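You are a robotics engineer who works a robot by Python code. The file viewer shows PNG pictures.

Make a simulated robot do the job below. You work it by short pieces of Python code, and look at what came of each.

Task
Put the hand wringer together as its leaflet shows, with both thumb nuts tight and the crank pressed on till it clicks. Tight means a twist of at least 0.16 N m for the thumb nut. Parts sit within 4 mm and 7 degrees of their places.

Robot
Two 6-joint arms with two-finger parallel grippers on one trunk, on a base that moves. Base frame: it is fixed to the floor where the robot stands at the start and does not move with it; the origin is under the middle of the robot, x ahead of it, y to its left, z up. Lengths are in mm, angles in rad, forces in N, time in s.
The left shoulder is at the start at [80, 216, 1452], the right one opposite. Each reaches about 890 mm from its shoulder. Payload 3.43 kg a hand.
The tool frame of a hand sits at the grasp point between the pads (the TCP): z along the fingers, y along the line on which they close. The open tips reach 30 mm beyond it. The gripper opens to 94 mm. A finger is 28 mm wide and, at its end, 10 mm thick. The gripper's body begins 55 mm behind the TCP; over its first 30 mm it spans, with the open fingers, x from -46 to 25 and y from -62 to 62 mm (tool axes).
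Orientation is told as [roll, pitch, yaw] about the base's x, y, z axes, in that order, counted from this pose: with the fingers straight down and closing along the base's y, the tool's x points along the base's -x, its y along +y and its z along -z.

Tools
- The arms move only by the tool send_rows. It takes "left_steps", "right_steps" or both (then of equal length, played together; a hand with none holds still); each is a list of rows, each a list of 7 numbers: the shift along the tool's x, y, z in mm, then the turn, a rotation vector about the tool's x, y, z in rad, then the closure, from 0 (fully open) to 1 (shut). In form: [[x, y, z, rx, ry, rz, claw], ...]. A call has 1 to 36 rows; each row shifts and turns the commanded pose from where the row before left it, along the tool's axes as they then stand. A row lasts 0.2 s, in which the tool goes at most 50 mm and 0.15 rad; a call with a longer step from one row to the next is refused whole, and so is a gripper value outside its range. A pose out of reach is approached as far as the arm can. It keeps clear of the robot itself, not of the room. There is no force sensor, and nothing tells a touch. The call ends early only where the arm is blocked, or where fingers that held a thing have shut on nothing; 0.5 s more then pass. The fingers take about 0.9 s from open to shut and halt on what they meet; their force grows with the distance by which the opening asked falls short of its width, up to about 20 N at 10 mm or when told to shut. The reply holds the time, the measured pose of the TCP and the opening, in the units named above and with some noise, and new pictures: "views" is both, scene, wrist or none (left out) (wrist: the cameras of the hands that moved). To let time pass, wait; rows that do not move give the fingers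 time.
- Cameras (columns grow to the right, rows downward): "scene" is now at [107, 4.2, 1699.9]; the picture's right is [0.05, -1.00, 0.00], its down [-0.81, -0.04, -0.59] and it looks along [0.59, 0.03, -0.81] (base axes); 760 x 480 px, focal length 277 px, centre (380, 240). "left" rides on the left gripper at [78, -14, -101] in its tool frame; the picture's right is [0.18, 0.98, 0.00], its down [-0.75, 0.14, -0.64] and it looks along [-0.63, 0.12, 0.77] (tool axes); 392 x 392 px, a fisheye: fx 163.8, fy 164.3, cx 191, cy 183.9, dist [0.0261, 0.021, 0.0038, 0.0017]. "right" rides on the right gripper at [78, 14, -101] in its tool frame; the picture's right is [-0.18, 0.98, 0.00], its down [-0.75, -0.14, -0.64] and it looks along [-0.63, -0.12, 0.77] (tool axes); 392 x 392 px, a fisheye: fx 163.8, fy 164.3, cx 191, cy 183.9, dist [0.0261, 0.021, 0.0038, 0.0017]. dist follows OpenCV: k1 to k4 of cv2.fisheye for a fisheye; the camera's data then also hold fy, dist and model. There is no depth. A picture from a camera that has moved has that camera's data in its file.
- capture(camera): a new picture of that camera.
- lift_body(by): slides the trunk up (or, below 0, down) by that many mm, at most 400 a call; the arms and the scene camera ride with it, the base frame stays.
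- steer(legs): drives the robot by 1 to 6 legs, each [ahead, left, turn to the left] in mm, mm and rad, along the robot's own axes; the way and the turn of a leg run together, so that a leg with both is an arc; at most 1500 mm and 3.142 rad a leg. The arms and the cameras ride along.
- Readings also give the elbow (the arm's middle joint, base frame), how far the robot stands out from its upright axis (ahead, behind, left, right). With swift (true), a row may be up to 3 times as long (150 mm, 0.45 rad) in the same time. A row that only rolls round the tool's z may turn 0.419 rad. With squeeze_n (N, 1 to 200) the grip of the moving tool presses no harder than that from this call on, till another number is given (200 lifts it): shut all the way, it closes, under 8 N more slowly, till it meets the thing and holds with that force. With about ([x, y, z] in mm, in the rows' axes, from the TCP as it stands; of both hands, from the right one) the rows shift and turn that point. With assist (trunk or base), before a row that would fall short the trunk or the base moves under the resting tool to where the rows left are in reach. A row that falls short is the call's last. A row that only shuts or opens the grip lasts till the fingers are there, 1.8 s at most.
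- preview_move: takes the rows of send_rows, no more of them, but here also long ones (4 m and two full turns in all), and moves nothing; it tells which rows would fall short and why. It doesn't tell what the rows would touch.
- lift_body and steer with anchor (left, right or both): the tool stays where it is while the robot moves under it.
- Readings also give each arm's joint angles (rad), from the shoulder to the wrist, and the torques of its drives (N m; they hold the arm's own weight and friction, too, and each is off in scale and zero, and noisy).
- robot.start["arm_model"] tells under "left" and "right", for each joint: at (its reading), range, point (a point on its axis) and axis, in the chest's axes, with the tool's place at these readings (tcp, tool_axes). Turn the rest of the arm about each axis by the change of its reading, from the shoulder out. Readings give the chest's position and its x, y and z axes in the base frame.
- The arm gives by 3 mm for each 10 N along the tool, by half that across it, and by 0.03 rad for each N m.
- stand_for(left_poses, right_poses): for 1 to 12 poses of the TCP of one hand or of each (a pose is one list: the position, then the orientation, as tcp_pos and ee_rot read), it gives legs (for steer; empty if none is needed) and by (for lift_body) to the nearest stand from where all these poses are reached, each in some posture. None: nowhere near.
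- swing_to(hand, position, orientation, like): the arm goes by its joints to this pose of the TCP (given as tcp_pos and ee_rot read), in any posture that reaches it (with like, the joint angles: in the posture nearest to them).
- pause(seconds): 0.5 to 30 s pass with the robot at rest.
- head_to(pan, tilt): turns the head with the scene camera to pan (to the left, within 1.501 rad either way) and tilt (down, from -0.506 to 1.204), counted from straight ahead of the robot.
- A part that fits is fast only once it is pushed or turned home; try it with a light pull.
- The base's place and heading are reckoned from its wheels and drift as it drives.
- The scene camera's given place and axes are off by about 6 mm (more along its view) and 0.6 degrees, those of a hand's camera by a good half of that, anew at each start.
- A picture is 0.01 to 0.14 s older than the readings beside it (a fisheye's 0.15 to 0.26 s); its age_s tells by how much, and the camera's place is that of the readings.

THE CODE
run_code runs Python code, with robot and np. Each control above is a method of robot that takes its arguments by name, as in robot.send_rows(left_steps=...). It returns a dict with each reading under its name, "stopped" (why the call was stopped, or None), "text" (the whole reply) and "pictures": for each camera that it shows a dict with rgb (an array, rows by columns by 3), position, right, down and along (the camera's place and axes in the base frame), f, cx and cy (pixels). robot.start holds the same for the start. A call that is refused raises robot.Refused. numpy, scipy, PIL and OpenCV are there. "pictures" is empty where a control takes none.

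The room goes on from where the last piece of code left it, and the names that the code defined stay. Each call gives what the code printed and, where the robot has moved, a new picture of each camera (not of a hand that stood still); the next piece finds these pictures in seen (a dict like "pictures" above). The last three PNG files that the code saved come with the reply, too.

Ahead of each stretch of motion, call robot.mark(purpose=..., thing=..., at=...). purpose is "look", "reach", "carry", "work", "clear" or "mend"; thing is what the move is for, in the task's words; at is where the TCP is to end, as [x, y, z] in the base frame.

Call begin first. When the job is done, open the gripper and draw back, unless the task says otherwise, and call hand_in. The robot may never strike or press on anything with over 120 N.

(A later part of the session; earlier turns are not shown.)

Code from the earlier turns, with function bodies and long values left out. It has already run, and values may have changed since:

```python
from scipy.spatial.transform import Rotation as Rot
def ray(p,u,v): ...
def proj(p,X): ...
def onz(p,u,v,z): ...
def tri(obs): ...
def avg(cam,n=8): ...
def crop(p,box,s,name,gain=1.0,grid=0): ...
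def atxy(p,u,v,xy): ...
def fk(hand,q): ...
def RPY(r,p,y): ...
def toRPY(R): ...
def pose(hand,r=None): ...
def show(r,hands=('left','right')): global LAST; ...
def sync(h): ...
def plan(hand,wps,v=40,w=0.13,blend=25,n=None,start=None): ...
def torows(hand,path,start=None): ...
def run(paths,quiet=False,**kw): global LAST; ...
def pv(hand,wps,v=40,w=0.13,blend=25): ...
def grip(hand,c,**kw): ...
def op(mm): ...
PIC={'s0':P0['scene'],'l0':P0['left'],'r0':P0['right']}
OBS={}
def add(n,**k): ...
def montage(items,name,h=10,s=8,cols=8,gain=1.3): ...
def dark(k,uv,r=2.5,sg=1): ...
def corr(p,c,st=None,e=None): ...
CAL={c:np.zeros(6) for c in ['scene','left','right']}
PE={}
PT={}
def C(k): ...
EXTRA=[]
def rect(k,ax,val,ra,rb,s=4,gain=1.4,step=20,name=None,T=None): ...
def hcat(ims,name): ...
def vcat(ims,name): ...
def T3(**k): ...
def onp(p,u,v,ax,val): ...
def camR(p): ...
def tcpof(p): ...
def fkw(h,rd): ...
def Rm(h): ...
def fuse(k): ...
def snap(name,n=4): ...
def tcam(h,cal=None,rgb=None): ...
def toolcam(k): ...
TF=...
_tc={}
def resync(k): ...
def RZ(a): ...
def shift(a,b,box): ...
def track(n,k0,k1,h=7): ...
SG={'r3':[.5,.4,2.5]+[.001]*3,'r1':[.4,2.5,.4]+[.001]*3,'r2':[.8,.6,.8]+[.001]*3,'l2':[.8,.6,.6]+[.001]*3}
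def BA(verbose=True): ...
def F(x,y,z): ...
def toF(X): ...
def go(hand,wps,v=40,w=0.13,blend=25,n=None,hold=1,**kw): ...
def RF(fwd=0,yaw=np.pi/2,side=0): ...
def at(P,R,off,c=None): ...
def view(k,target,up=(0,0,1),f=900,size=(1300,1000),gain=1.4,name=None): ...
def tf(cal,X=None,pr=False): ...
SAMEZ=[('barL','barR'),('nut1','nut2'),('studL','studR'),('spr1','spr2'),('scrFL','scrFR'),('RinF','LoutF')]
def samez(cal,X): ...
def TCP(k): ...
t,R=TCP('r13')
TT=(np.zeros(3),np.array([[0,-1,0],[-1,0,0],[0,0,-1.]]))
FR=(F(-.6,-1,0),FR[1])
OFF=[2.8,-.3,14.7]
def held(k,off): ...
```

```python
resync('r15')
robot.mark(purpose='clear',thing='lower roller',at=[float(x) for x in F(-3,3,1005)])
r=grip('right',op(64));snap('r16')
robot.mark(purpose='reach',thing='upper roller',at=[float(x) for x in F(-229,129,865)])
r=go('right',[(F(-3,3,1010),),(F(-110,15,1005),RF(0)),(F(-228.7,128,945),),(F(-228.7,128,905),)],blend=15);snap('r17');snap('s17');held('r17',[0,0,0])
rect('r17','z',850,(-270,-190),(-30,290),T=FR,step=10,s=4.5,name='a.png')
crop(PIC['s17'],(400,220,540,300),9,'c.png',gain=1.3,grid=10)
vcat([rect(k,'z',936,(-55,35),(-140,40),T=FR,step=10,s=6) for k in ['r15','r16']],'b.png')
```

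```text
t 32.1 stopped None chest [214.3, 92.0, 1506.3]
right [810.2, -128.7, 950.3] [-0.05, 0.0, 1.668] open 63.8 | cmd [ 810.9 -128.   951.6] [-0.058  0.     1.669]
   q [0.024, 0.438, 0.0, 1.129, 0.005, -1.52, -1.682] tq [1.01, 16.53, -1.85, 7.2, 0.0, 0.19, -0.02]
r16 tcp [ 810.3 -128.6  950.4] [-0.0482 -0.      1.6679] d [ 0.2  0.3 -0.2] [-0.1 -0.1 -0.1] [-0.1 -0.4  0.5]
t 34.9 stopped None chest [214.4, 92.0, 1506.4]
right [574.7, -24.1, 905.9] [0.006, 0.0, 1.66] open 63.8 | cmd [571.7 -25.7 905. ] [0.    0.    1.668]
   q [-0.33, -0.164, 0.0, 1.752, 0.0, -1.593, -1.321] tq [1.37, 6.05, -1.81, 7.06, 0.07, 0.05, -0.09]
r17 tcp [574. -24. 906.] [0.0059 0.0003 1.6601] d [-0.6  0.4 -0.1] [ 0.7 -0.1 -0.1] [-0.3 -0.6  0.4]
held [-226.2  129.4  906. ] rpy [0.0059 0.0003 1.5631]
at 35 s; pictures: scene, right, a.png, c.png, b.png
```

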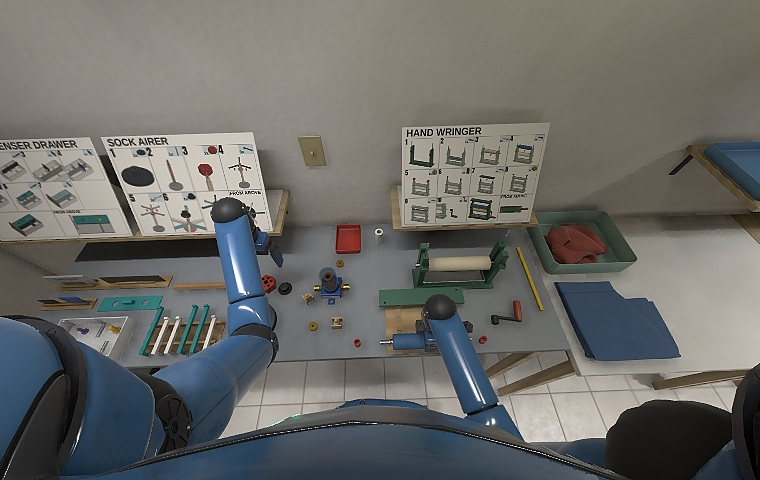

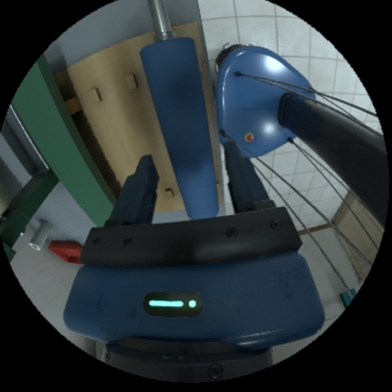

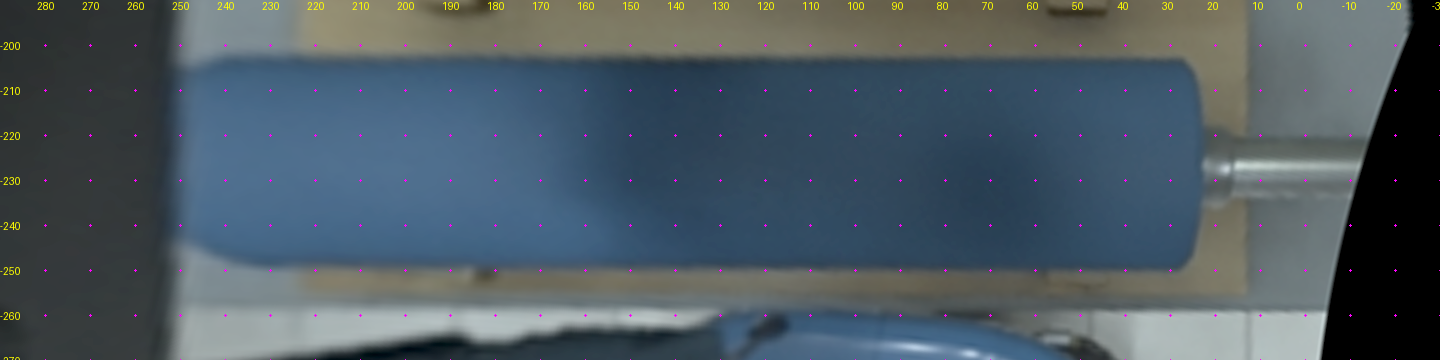

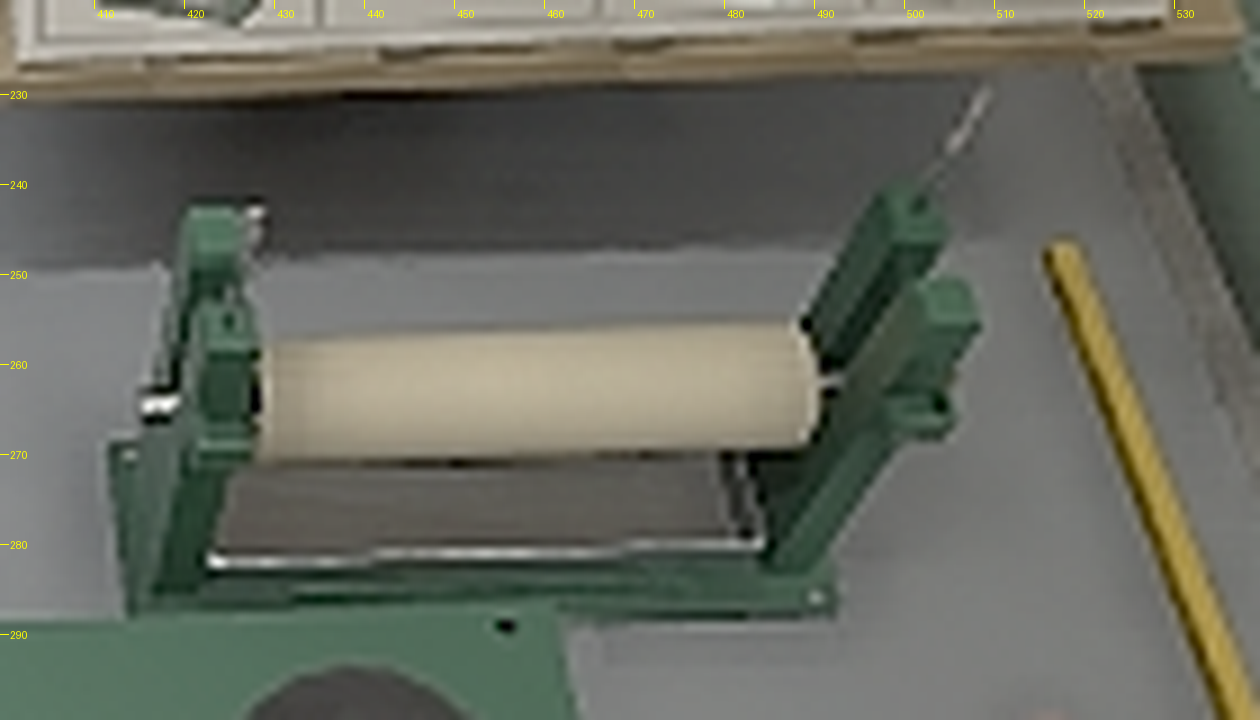

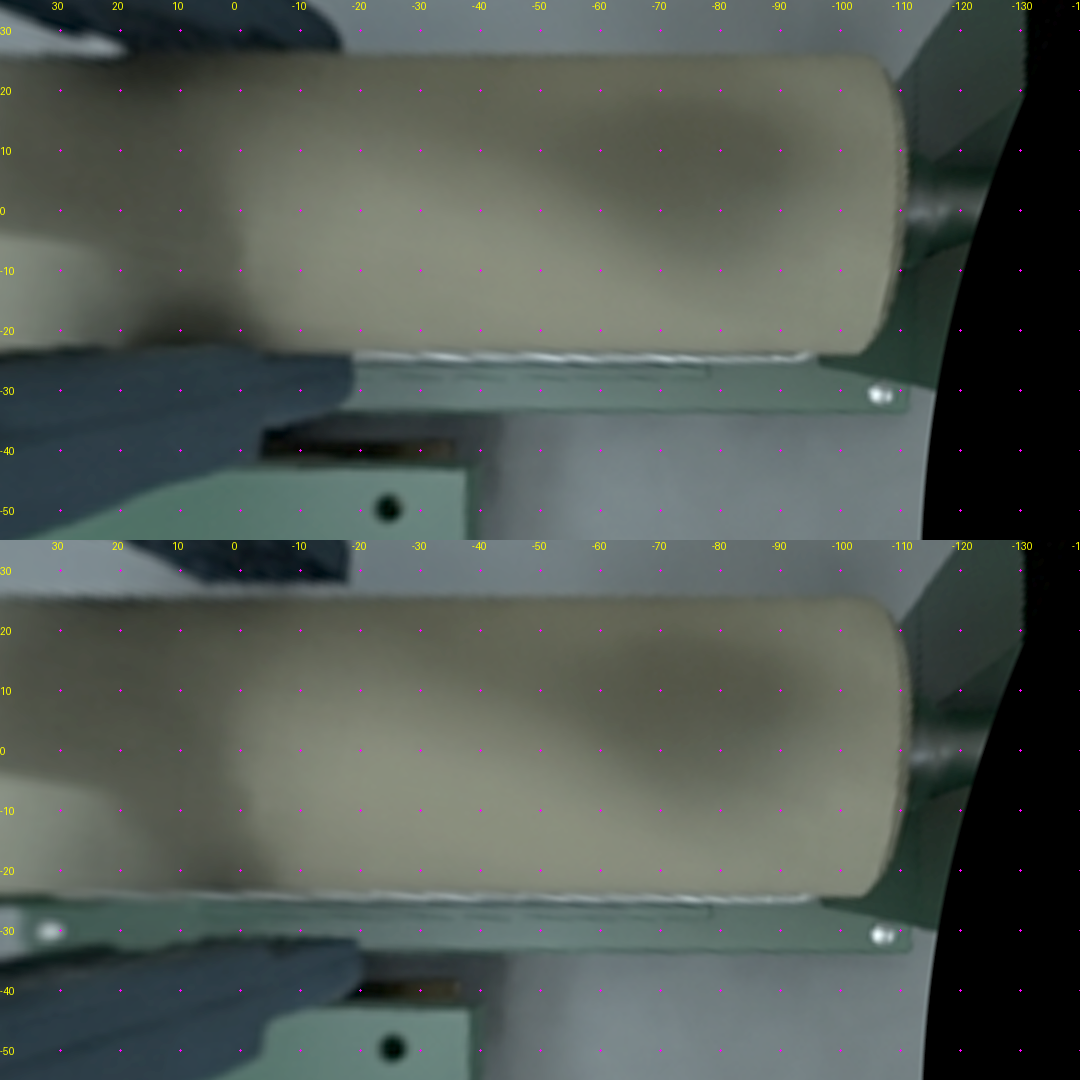

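```python
resync('r17')
r=go('right',[(F(-226.7,132,865),RF(0))],v=22,hold=0)
r=grip('right',1);snap('r18');held('r18',[0,0,0])
assert 45<r['right_opening']<50
resync('r18');OFF=[toF(TCP('r18')[0])[1]-130.5,-.3,TCP('r18')[0][2]-850.5];print(OFF)
wps=[(F(-222,128,905),),(F(-150,60,1020),RF(.19)),(F(-80,10,1126),RF(.33)),at(F(0,0,1120),RF(.17),OFF)]
path=plan('right',wps,blend=15)
path+=plan('right',[at(F(0,0,1037),RF(.1),OFF)],v=28,start=path[-1]);path+=path[-1:]
t=robot.preview_move(right_steps=torows('right',path))['text'];print(t)
assert t.startswith('every')
robot.mark(purpose='carry',thing='upper roller',at=[float(x) for x in F(-1,1.5,999)])
r=run({'right':path});snap('r19');snap('s19');held('r19',OFF)
vcat([rect(toolcam(k),'z',-14.5,(-40,40),(-140,90),T=TT,step=10,s=6) for k in ['r14','r19']],'b.png')
vcat([rect('r19','z',1037,(-55,35),(-140,-40),T=FR,step=10,s=6),rect('r19','z',1023,(-55,35),(-140,-40),T=FR,step=10,s=6)],'a.png')
```

```text
t 36.6 stopped None chest [213.8, 92.1, 1506.4]
right [571.2, -21.1, 863.3] [0.0, 0.002, 1.669] open 63.8 | cmd [573.3 -21.5 865. ] [0.    0.    1.668]
   q [-0.34, -0.152, 0.0, 1.607, -0.002, -1.456, -1.318] tq [1.01, 7.06, -1.84, 6.88, -0.03, 0.16, -0.03]
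t 37.9 stopped None chest [213.9, 92.1, 1506.9]
right [573.6, -22.2, 864.1] [-0.003, 0.002, 1.67] open 47.8 | cmd [573.3 -21.5 865. ] [0.    0.    1.668]
   q [-0.34, -0.15, 0.0, 1.607, -0.002, -1.454, -1.318] tq [0.94, 6.24, -1.9, 6.59, 0.04, 0.01, 0.0]
r18 tcp [572.6 -21.8 864.6] [-0.0033  0.0012  1.6695] d [-0.9  0.5  0.1] [ 1.  -0.4 -0.5] [-0.1 -0.4  0.9]
held [-227.4  131.7  864.6] rpy [-0.0033  0.0012  1.5725]
[np.float64(1.2037220060850018), -0.3, np.float64(14.126722863933765)]
every row is in reach
t 42.5 stopped None chest [215.3, 91.0, 1506.4]
right [811.0, -128.1, 1048.7] [-0.1, 0.002, 1.673] open 47.8 | cmd [ 809.9 -129.9 1051. ] [-0.1    0.     1.668]
   q [0.026, 0.415, 0.0, 1.477, 0.01, -1.791, -1.684] tq [1.42, 19.6, -2.04, 9.47, 0.03, 0.3, -0.06]
r19 tcp [ 810.8 -128.3 1049.3] [-0.1002  0.0012  1.6723] d [-0.   0.6 -0. ] [ 0.2  0.2 -0.6] [-0.3 -1.6  1.3]
held [   1.1    1.5 1035.3] rpy [-0.1002  0.0012  1.5753]
at 42 s; pictures: scene, right, b.png, a.png
```

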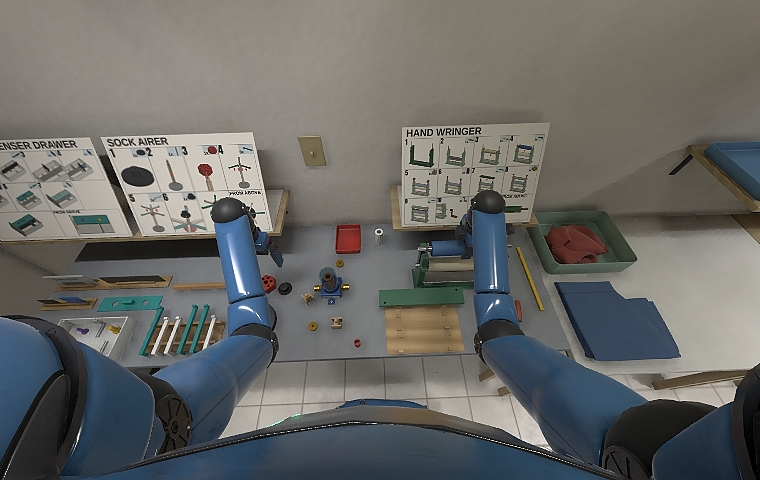

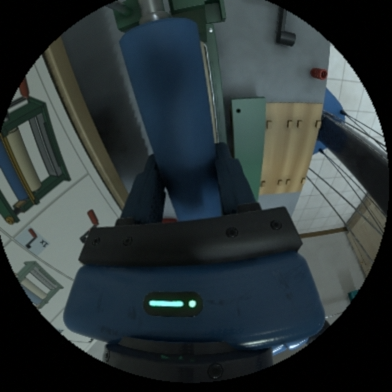

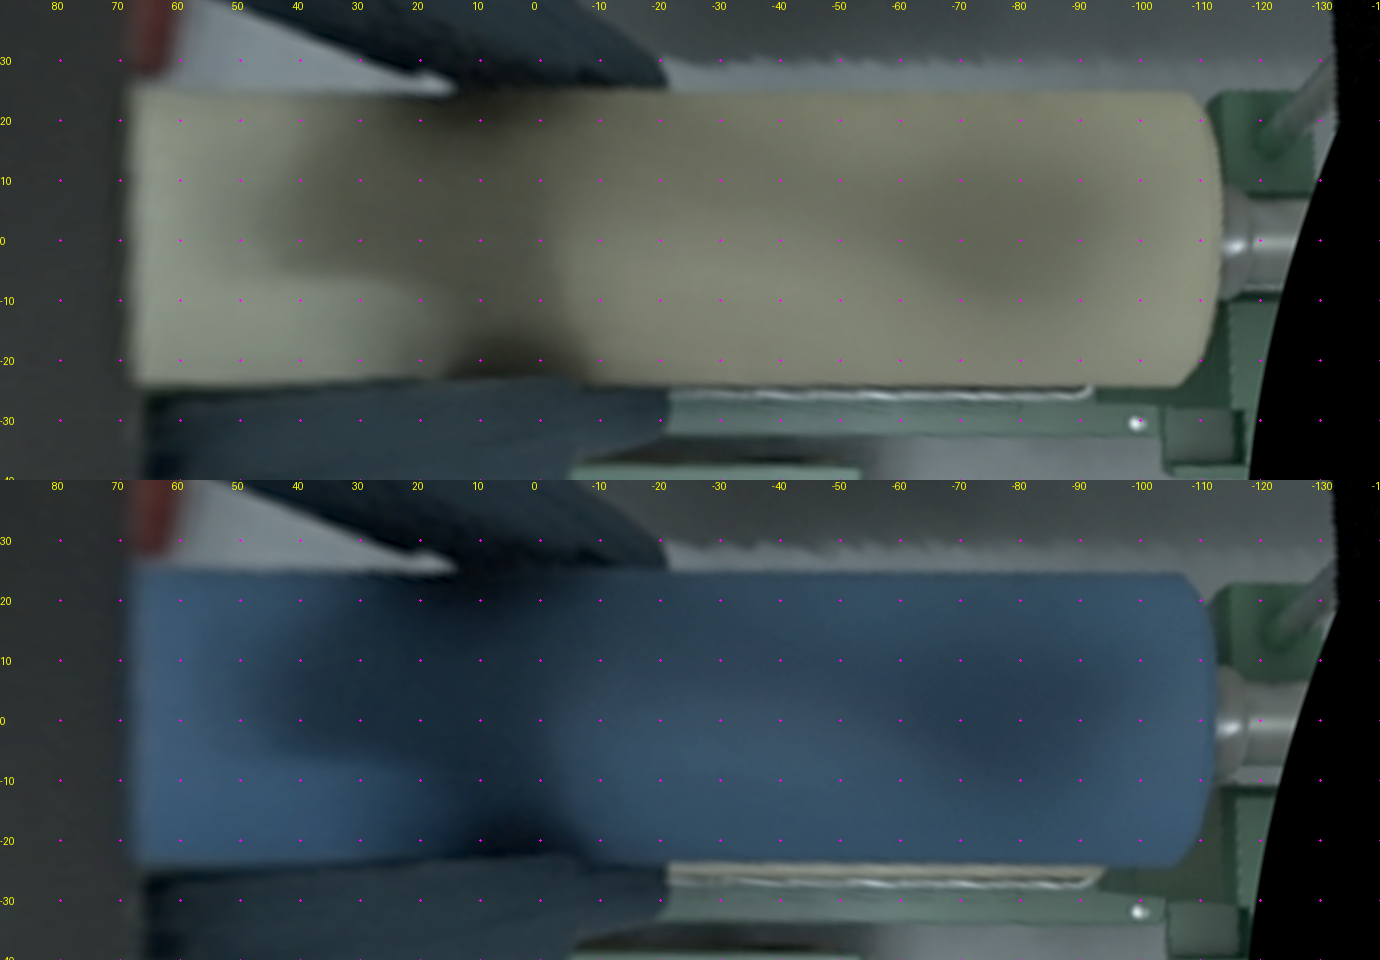

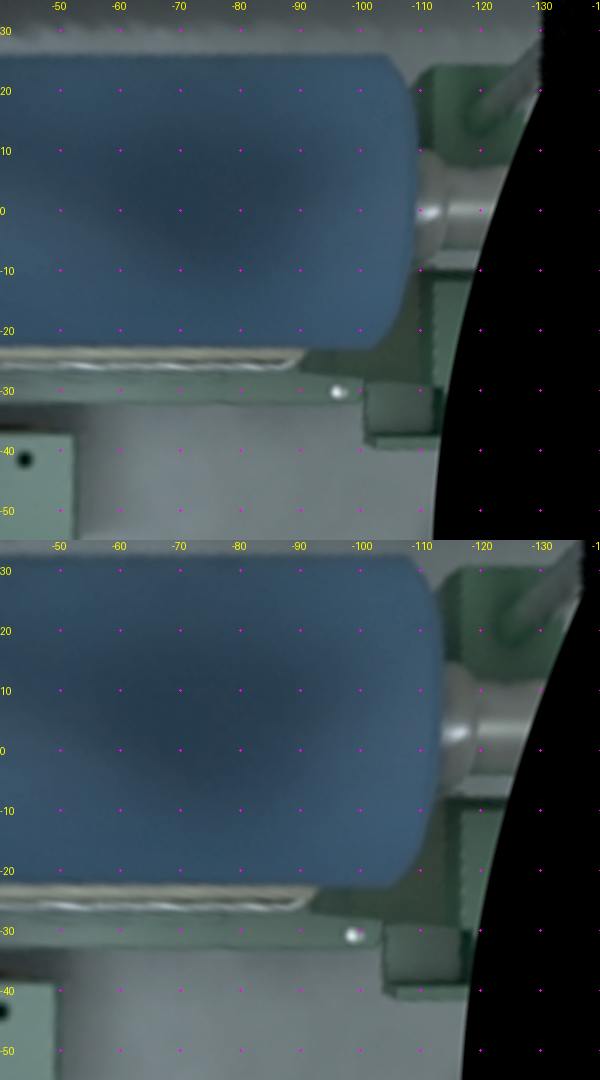

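```python
resync('r19');OFF=[1.6,-.3,14.5]
r=go('right',[at(F(0.3,0,1028),RF(.1),OFF),at(F(0.3,0,984),RF(.07),OFF)],v=16,blend=3);snap('r20');held('r20',OFF)
if toF(TCP('r20')[0])[2]<1001:
    robot.mark(purpose='clear',thing='upper roller',at=[float(x) for x in F(-3,3,1055)])
    r=grip('right',op(62));snap('r21')
hcat([crop(PIC['r2'],(205,30,247,72),14,None,1.3,5),crop(PIC['l10'],(62,20,104,62),14,None,1.3,5)],'a.png')
hcat([crop(PIC['r2'],(275,82,317,124),11,None,1.3,5),crop(PIC['l7'],(106,70,148,112),11,None,1.3,5),crop(PIC['l0'],(152,175,194,217),11,None,1.3,5)],'b.png')
hcat([crop(PIC['r3'],(328,62,372,110),12,None,1.5,5),crop(PIC['r0'],(330,135,370,175),12,None,1.5,5)],'c.png')
```

```text
t 43.8 stopped None chest [214.9, 91.3, 1506.4]
right [810.8, -130.1, 999.3] [-0.065, -0.003, 1.668] open 47.8 | cmd [ 810.5 -129.4  998.4] [-0.07   0.     1.668]
   q [0.03, 0.419, 0.0, 1.314, 0.01, -1.669, -1.686] tq [1.37, 17.37, -1.73, 7.7, -0.11, 0.07, -0.18]
r20 tcp [ 810.3 -130.6  999.3] [-0.0641 -0.0029  1.6678] d [-0.4  0.1 -0.5] [ 0.5  0.5 -0. ] [-0.2 -1.2  1.1]
held [ -0.1  -1.1 984.9] rpy [-0.0641 -0.0029  1.5708]
t 45.5 stopped None chest [214.5, 91.8, 1506.0]
right [810.9, -132.0, 998.7] [-0.065, -0.004, 1.668] open 62.8 | cmd [ 810.5 -129.4  998.4] [-0.07   0.     1.668]
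   q [0.031, 0.419, 0.0, 1.309, 0.01, -1.663, -1.688] tq [0.63, 16.46, -1.88, 7.51, -0.03, 0.29, 0.02]
r21 tcp [ 810.3 -132.   998.4] [-0.0657 -0.0032  1.6679] d [-0.6 -0.2 -0.5] [0.6 0.  0.3] [-0.   0.3  0.4]
at 45 s; pictures: scene, right, a.png, b.png, c.png
```

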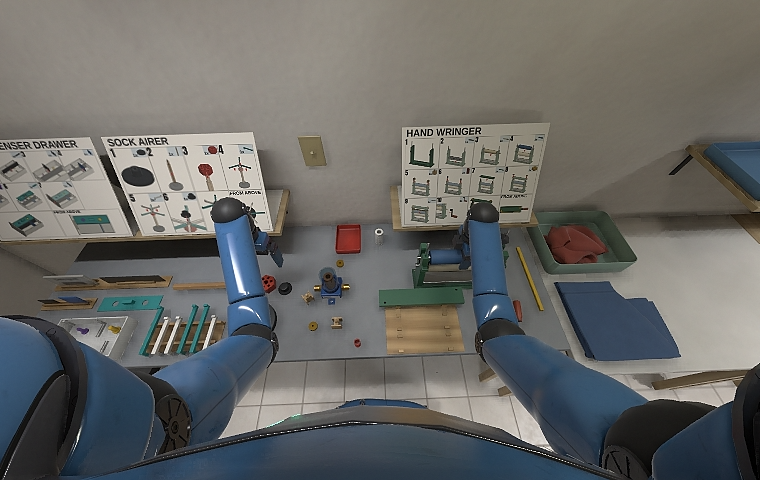

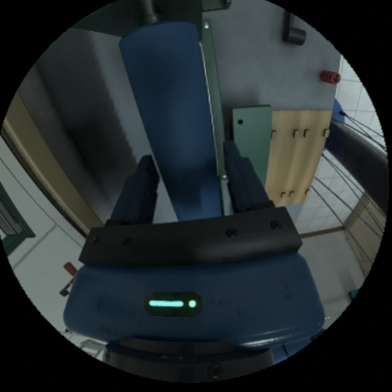

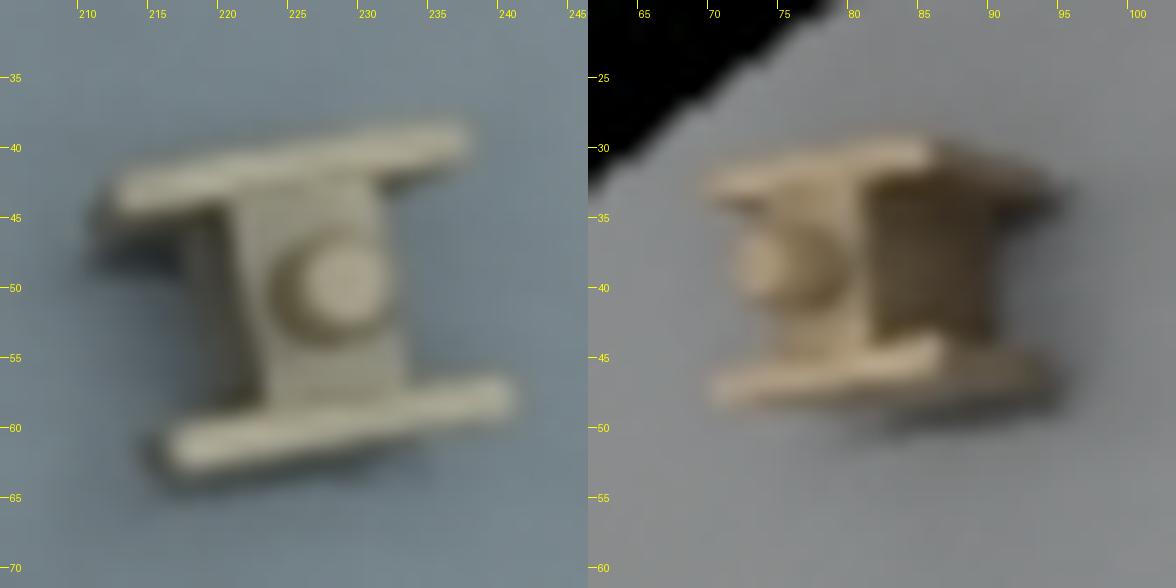

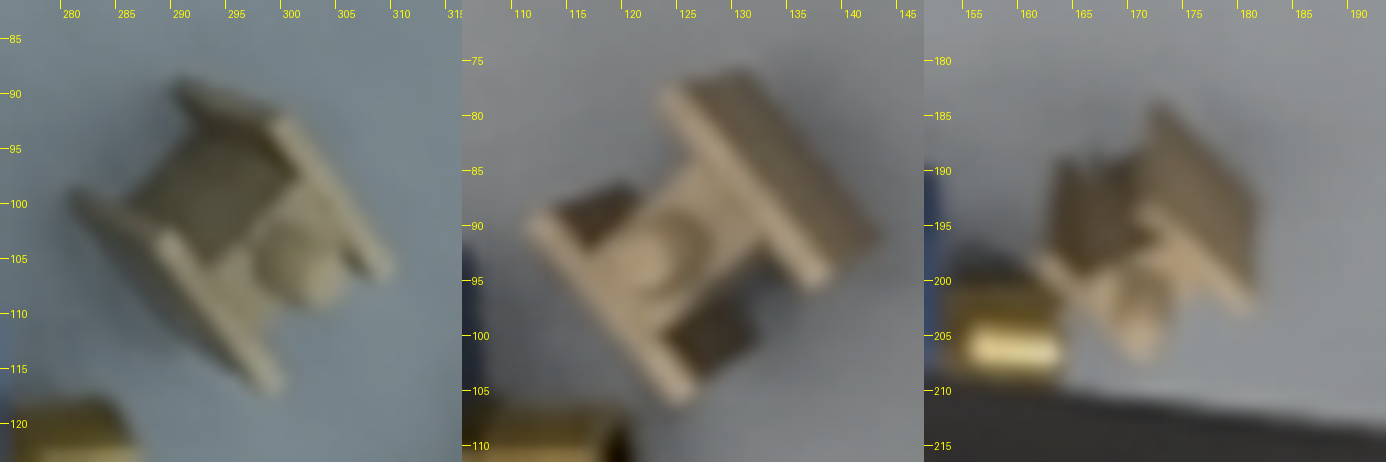

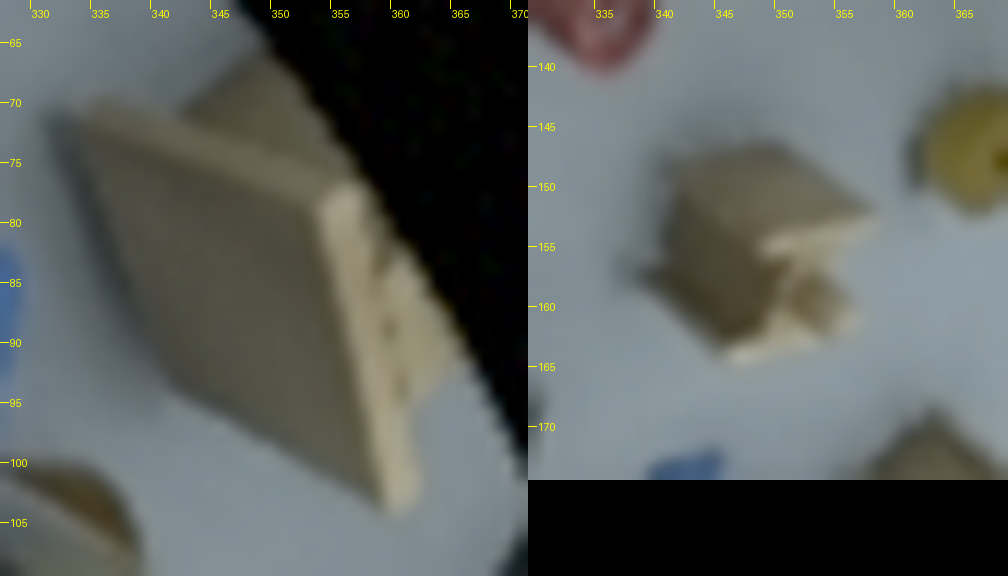

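```python
B1=[T3(r2=(212.6,43.2),l10=(69.3,32.8)),T3(r2=(238,39.4),l10=(86.2,30.3)),T3(r2=(216.6,61.6),l10=(70,47.5)),T3(r2=(241.3,57.7),l10=(86.8,44.3)),T3(r2=(229.3,49.4),l10=(73.8,38.2))]
B2=[T3(r2=(289.3,102.7),l7=(112,89.4),r3=(355.8,77.2)),T3(r2=(299.5,117.2),l7=(126,105.8),r3=(361,104)),T3(r2=(299.8,92.3),l7=(124,77.6)),T3(r2=(309.8,106.8),l7=(138.3,95.3)),T3(r2=(303.2,106.6),l7=(121.8,93.2))]
for B in (B1,B2):
    print(B);P=np.array([b[0] for b in B]);d=P[1]-P[0]+P[3]-P[2];print(P[:4].mean(0),np.arctan2(d[1],d[0]),np.linalg.norm(d)/2,np.linalg.norm(P[2]+P[3]-P[0]-P[1])/2)
print(T3(r2=(280.8,98.8),r3=(334,70.5)))
hcat([rect('r2','z',854,(580,650),(235,305),step=5,s=10),rect('l7','z',854,(675,745),(350,420),step=5,s=10)],'a.png')
```

```text
[(array([603.1, 252.9, 855.9]), [0.0, 0.0]), (array([600.9, 287.5, 855.6]), [0.2, 0.2]), (array([628.9, 254.7, 856.7]), [0.2, 0.2]), (array([625.7, 289.6, 855.9]), [0.4, 0.4]), (array([614.6, 271.3, 868.3]), [0.2, 0.2])]
[614.65  271.175 856.025] 1.6483383796463649 34.859073424289434 25.38099682833591
[(array([696.1, 366.3, 857. ]), [0.7, 0.6, 0.3]), (array([720.9, 389.6, 857. ]), [0.3, 0.3, 0.5]), (array([678.3, 384.5, 856.7]), [0.1, 0.1]), (array([702.7, 408.1, 856.7]), [0.0, 0.0]), (array([699.3, 386.3, 867.7]), [0.2, 0.2])]
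[699.5   387.125 856.85 ] 0.7614693288683284 33.98621043894129 25.706273553356574
(array([697.2, 368.2, 823.9]), [0.6, 0.6])
at 45 s; pictures: a.png
```

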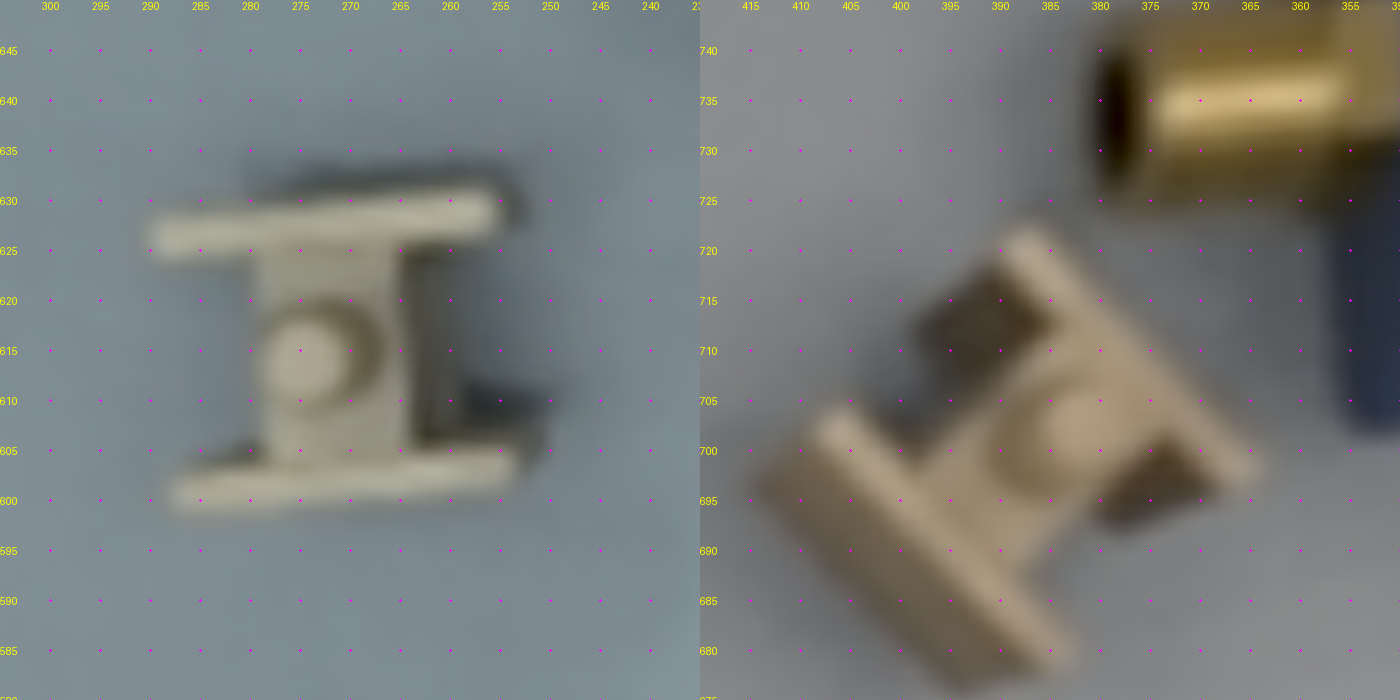

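```python
resync('r21')
RB1=RPY(0,0,1.648)
wps=[(F(-3,1,1058),),(F(-115,20,1055),RF(0),op(50)),([625,235,975],RB1,op(44)),([614.7,271.2,945],),([614.7,271.2,910],)]
pv('right',wps,blend=15)
robot.mark(purpose='reach',thing='bearing block',at=[614.7,271.2,873])
r=go('right',wps,blend=15);snap('r22');snap('s22');snap('l22')
hcat([rect('r22','z',856,(580,650),(235,305),step=5,s=10),crop(PIC['r22'],(140,90,240,190),7,None,1.4,10)],'a.png')
crop(PIC['s22'],(400,220,540,300),9,'c.png',gain=1.3,grid=10)
```

```text
every row is in reach
t 49.4 stopped None chest [214.6, 91.7, 1506.0]
right [614.6, 271.3, 910.0] [0.002, 0.003, 1.65] open 45.8 | cmd [614.7 271.2 910. ] [0.    0.    1.648]
   q [-0.883, 0.478, 0.0, 0.934, -0.002, -1.417, -0.756] tq [1.51, 16.96, -1.9, 7.05, 0.08, 0.04, -0.07]
r22 tcp [614.4 271.5 910.1] [0.0015 0.004  1.6491] d [-0.   0.4  0.4] [ 0.2 -0.2 -0.1] [-0.3 -0.4 -0.5]
l22 tcp [ 728.8  487.8 1054.3] [ 0.0005 -0.0004  0.0095] d [-0.2  0.4  0.2] [-0.3 -0.3 -0.4] [ 0.9 -0.2  0.3]
at 49 s; pictures: scene, right, a.png, c.png
```

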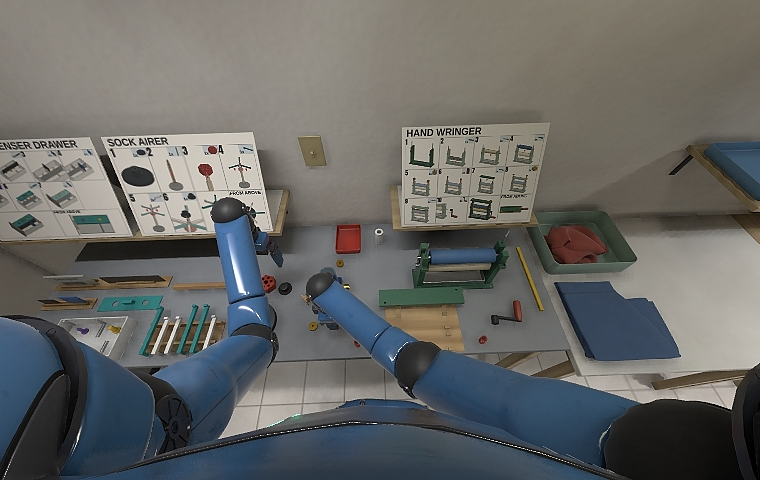

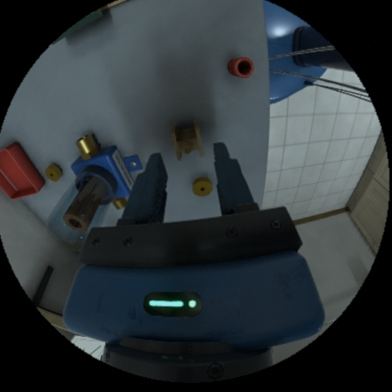

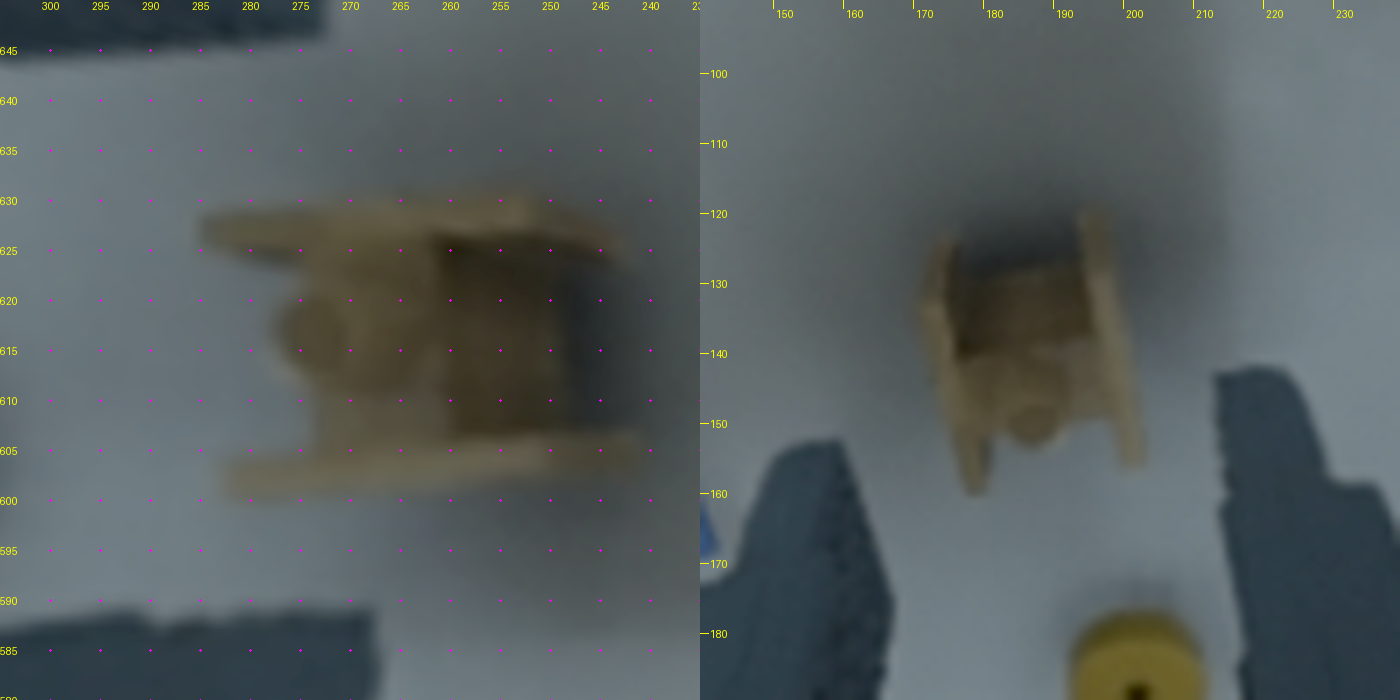

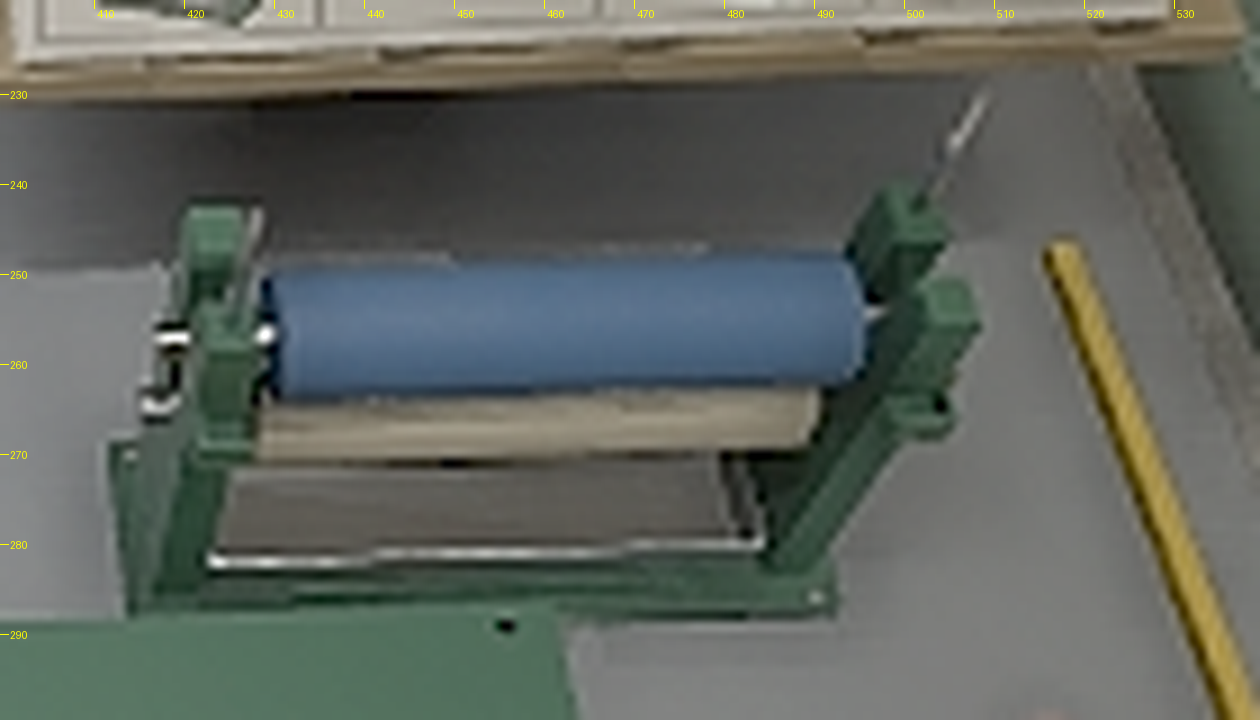

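```python
for n in ['nut1','nut2','spr1','ftop','fscrew']:
    uv=proj(C('r22'),PT[n]);OBS[n]['r22']=dark('r22',uv,{'ftop':5,'spr1':8}.get(n,3),-1 if n=='fscrew' else 1);print(n,uv.round(1),OBS[n]['r22'])
for n in ['nut1','nut2','ftop','cart']: track(n,'l10','l22')
for k in ['r14','r19','r15','r21']:
    OBS['barR'][k]=dark(k,proj(C(k),PT['barR']),4.5);OBS['scrFR'][k]=dark(k,proj(C(k),PT['scrFR']),4,-1)
del OBS['scrFR']['r15']
add('spig1',r2=(229.3,49.4),l10=(73.8,38.2),r22=(187.1,150.2))
add('b1c',r2=(241.3,57.7),l10=(86.8,44.3),r22=(178.8,160.3));add('b1d',r2=(238,39.4),l10=(86.2,30.3),r22=(201.5,156.2))
montage([(n,k,uv) for n in OBS for k,uv in OBS[n].items() if k in('r22','r14','r19','r15','r21')],'b.png',gain=1.7)
BA();tf(CAL,pr=True);print({k:v.round(4) for k,v in PE.items() if abs(v[:3]).max()>.5})
```

```text
nut1 [203.  191.6] (202.05, 188.74)
nut2 [ 50.9 176.9] (51.1, 174.51)
spr1 [246.4  69.8] (241.61, 67.09)
ftop [ 75.4 226.5] (75.33, 223.73)
fscrew [133.2 167.1] (133.99, 163.6)
nut1 l22 [0.15 0.19]
nut2 l22 [ 0.11 -0.42]
ftop l22 [ 0.21 -0.18]
cart l22 [ 0.07 -0.1 ]
scene [ 0.6  4.3 -3.1] [-0.0137 -0.0068  0.0116] sd [2.2 2.  1.3] [0.0021 0.0022 0.0011]
left [0.7 2.  1.8] [-0.0009  0.0064  0.0085] sd [0.2 0.7 0.9] [0.0015 0.0015 0.0011]
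right [ 2.  -1.6  1.5] [-0.0063  0.0043 -0.001 ] sd [0.2 0.7 0.9] [0.0013 0.001  0.0009]
{0: array([ 4.2459, -0.1636,  0.0028])} cost 264.1 dof 268
nut1 [604.5 351.9 835.3] F [-159.4  500.6  835.3] [0.4 0.4 1.2] {}
nut2 [852.  295.5 835.1] F [ 81.4 420.5 835.1] [0.6 0.4 1.2] {}
fscrew [697.9 305.9 824.5] F [-71.  445.7 824.5] [0.4 0.4 1.2] {'l0': 0.8, 'r3': 0.8, 'r22': 1.6}
ftop [745.5 310.1 923.4] F [-23.1 445.3 923.4] [0.4 0.3 1.1] {}
barL [685.5 113.2 869.4] F [-101.9  255.2  869.4] [0.3 0.4 1.1] {}
barR [ 745.9 -130.8  869.1] F [-65.5   6.5 869.1] [0.3 0.4 1.1] {'r11': 1.4}
cart [967.2 150.5 891.6] F [182.1 265.  891.6] [0.9 0.6 1.4] {}
spr1 [557.1 196.1 852.1] F [-221.7  350.1  852.1] [0.5 0.4 1.2] {'r22': 1.7}
studL [ 781.2   -8.3 1089.6] F [ -18.5  125.  1089.6] [0.6 0.7 1.2] {}
hub [748.5 552.8 848.7] F [  3.4 686.7 848.7] [0.7 0.8 1.5] {'r2': 0.7}
scrFL [761.5   0.3 830.2] F [-37.2 135.4 830.2] [0.4 0.6 1.1] {}
baseBL [842.1  13.7 829.4] F [ 44.3 140.9 829.4] [1.  1.  1.5] {}
scrFR [ 786.2 -266.8  830.2] F [ -38.5 -132.8  830.2] [0.4 0.5 1.2] {}
RinF [ 793.5 -247.   830.8] F [ -29.4 -113.8  830.8] [0.6 0.6 1.3] {}
LoutF [770.6  -1.  830.9] F [-28.3 133.3 830.9] [0.6 0.9 1.3] {}
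LoutB [826.7   8.2 831.9] F [ 28.4 136.9 831.9] [2.8 4.1 2.8] {}
spr2 [ 588.2 -207.3  852.4] F [-229.8  -54.4  852.4] [0.5 0.6 1.2] {}
seamLo [769.6   0.9 926.8] F [-29.1 135.3 926.8] [0.6 0.6 1.2] {}
RtopOF [ 794.9 -266.1 1022. ] F [ -29.8 -132.9 1022. ] [0.5 0.6 1.7] {}
studR [ 841.6 -252.3 1089.5] F [  18.1 -123.7 1089.5] [0.6 0.5 1.2] {'s1': 0.9}
spig1 [615.9 271.  866.2] F [-155.9  419.   866.2] [0.4 0.4 1.3] {}
b1c [627.5 289.4 853.9] F [-142.6  436.2  853.9] [0.4 0.4 1.3] {}
b1d [602.  287.2 853.2] F [-168.2  436.5  853.2] [0.4 0.4 1.3] {}
scrA [ 23.76  39.68 -65.22] 0.4
scrB [ 23.62  21.84 -65.16] 0.2
tipA [13.29  1.13 28.52] 0.3
tipB [-13.19   1.09  27.86] 0.6
{'l2': array([ 0.8584,  0.3037, -0.5002,  0.0005, -0.0002,  0.0001]), 'r1': array([-0.1176, -1.6157, -0.2337, -0.0004,  0.0005,  0.    ]), 'r2': array([ 1.2385,  0.3512, -2.0818,  0.0006, -0.0003,  0.0003]), 'r3': array([-0.4668,  0.0775,  1.35  ,  0.0006,  0.0005,  0.0002]), 'r10': array([-0.6268,  0.0168,  0.1878,  0.    ,  0.0004,  0.0003]), 'r11': array([ 0.678 , -1.1142,  0.8641, -0.0006, -0.0008, -0.0005]), 'r8': array([ 0.5976,  0.2649, -0.1518,  0.0001, -0.0003, -0.0002]), 'r22': array([-0.1576,  0.7277,  1.4851,  0.0012, -0.0002, -0.0005])}
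at 49 s; pictures: b.png
```

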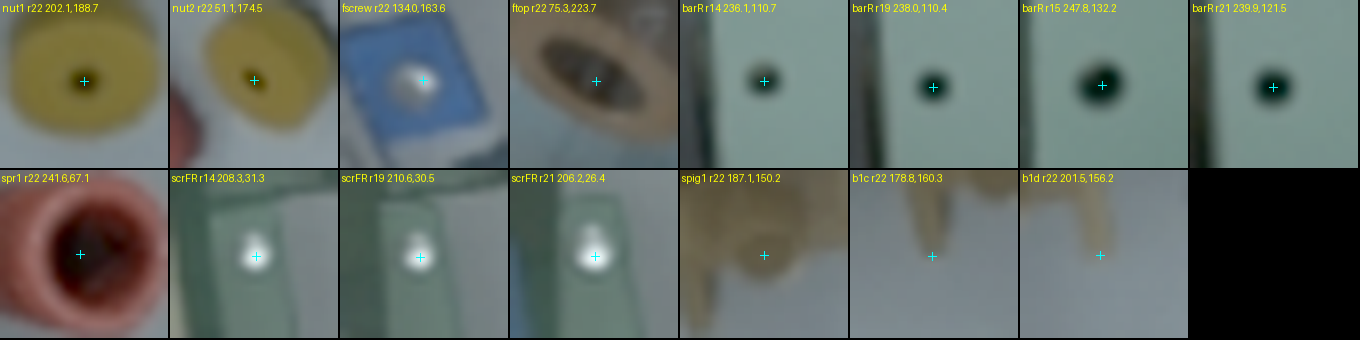

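```python
for k in ['r8','r11','r14','r15','r17','r19','r22','r10','l10','s10']: SG[k]=[.5,.5,2]+[.0009]*3
SG['r13']=[1.5,.5,.5]+[.002]*3;SG['r11']=[.6,1.5,1.5]+[.0009]*3;SG['r2']=[1.2,.6,1.5]+[.0012]*3
OBS['spr1']['r22']=(244.1,66.9);OBS['fscrew']['r22']=(132.9,164.2);OBS['ftop']['r22']=(74.8,223.1)
def go(hand,wps,v=40,w=0.13,blend=25,n=None,hold=3,**kw):
    path=plan(hand,wps,v,w,blend,n);return run({hand:path+[path[-1]]*hold},**kw)
resync('r22')
r=go('right',[([615.7,270.8,870.5],RB1)],v=22,hold=0)
r=grip('right',1);snap('r23')
for n in ['nut1','nut2','spr1','ftop','fscrew','spig1']: print(n,proj(C('r23'),PT[n]).round(1))
crop(PIC['r23'],(20,50,300,280),5,'a.png',1.6,10)
```

```text
t 50.6 stopped None chest [214.5, 92.1, 1506.0]
right [616.0, 272.0, 870.9] [0.002, 0.003, 1.65] open 45.8 | cmd [615.7 270.8 870.5] [0.    0.    1.648]
   q [-0.88, 0.55, 0.0, 0.681, -0.002, -1.232, -0.757] tq [1.3, 17.75, -1.85, 6.49, 0.02, 0.05, -0.02]
t 51.9 stopped None chest [214.4, 92.0, 1506.0]
right [615.6, 272.1, 870.7] [-0.002, -0.001, 1.642] open 28.9 | cmd [615.7 270.8 870.5] [0.    0.    1.648]
   q [-0.881, 0.541, 0.0, 0.695, -0.002, -1.23, -0.75] tq [1.05, 18.12, -1.95, 6.55, 0.0, 0.11, -0.02]
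r23 tcp [615.2 272.1 870.2] [-0.004  -0.0022  1.6421] d [-0.5  0.3 -0.6] [0.4 0.  0.5] [ 0.3 -0.6  0.1]
nut1 [204.9 210.7]
nut2 [ 37.9 191.4]
spr1 [261.7  68.3]
ftop [ 60.5 256.8]
fscrew [125.  183.6]
spig1 [187.5 175.6]
at 52 s; pictures: scene, right, a.png
```

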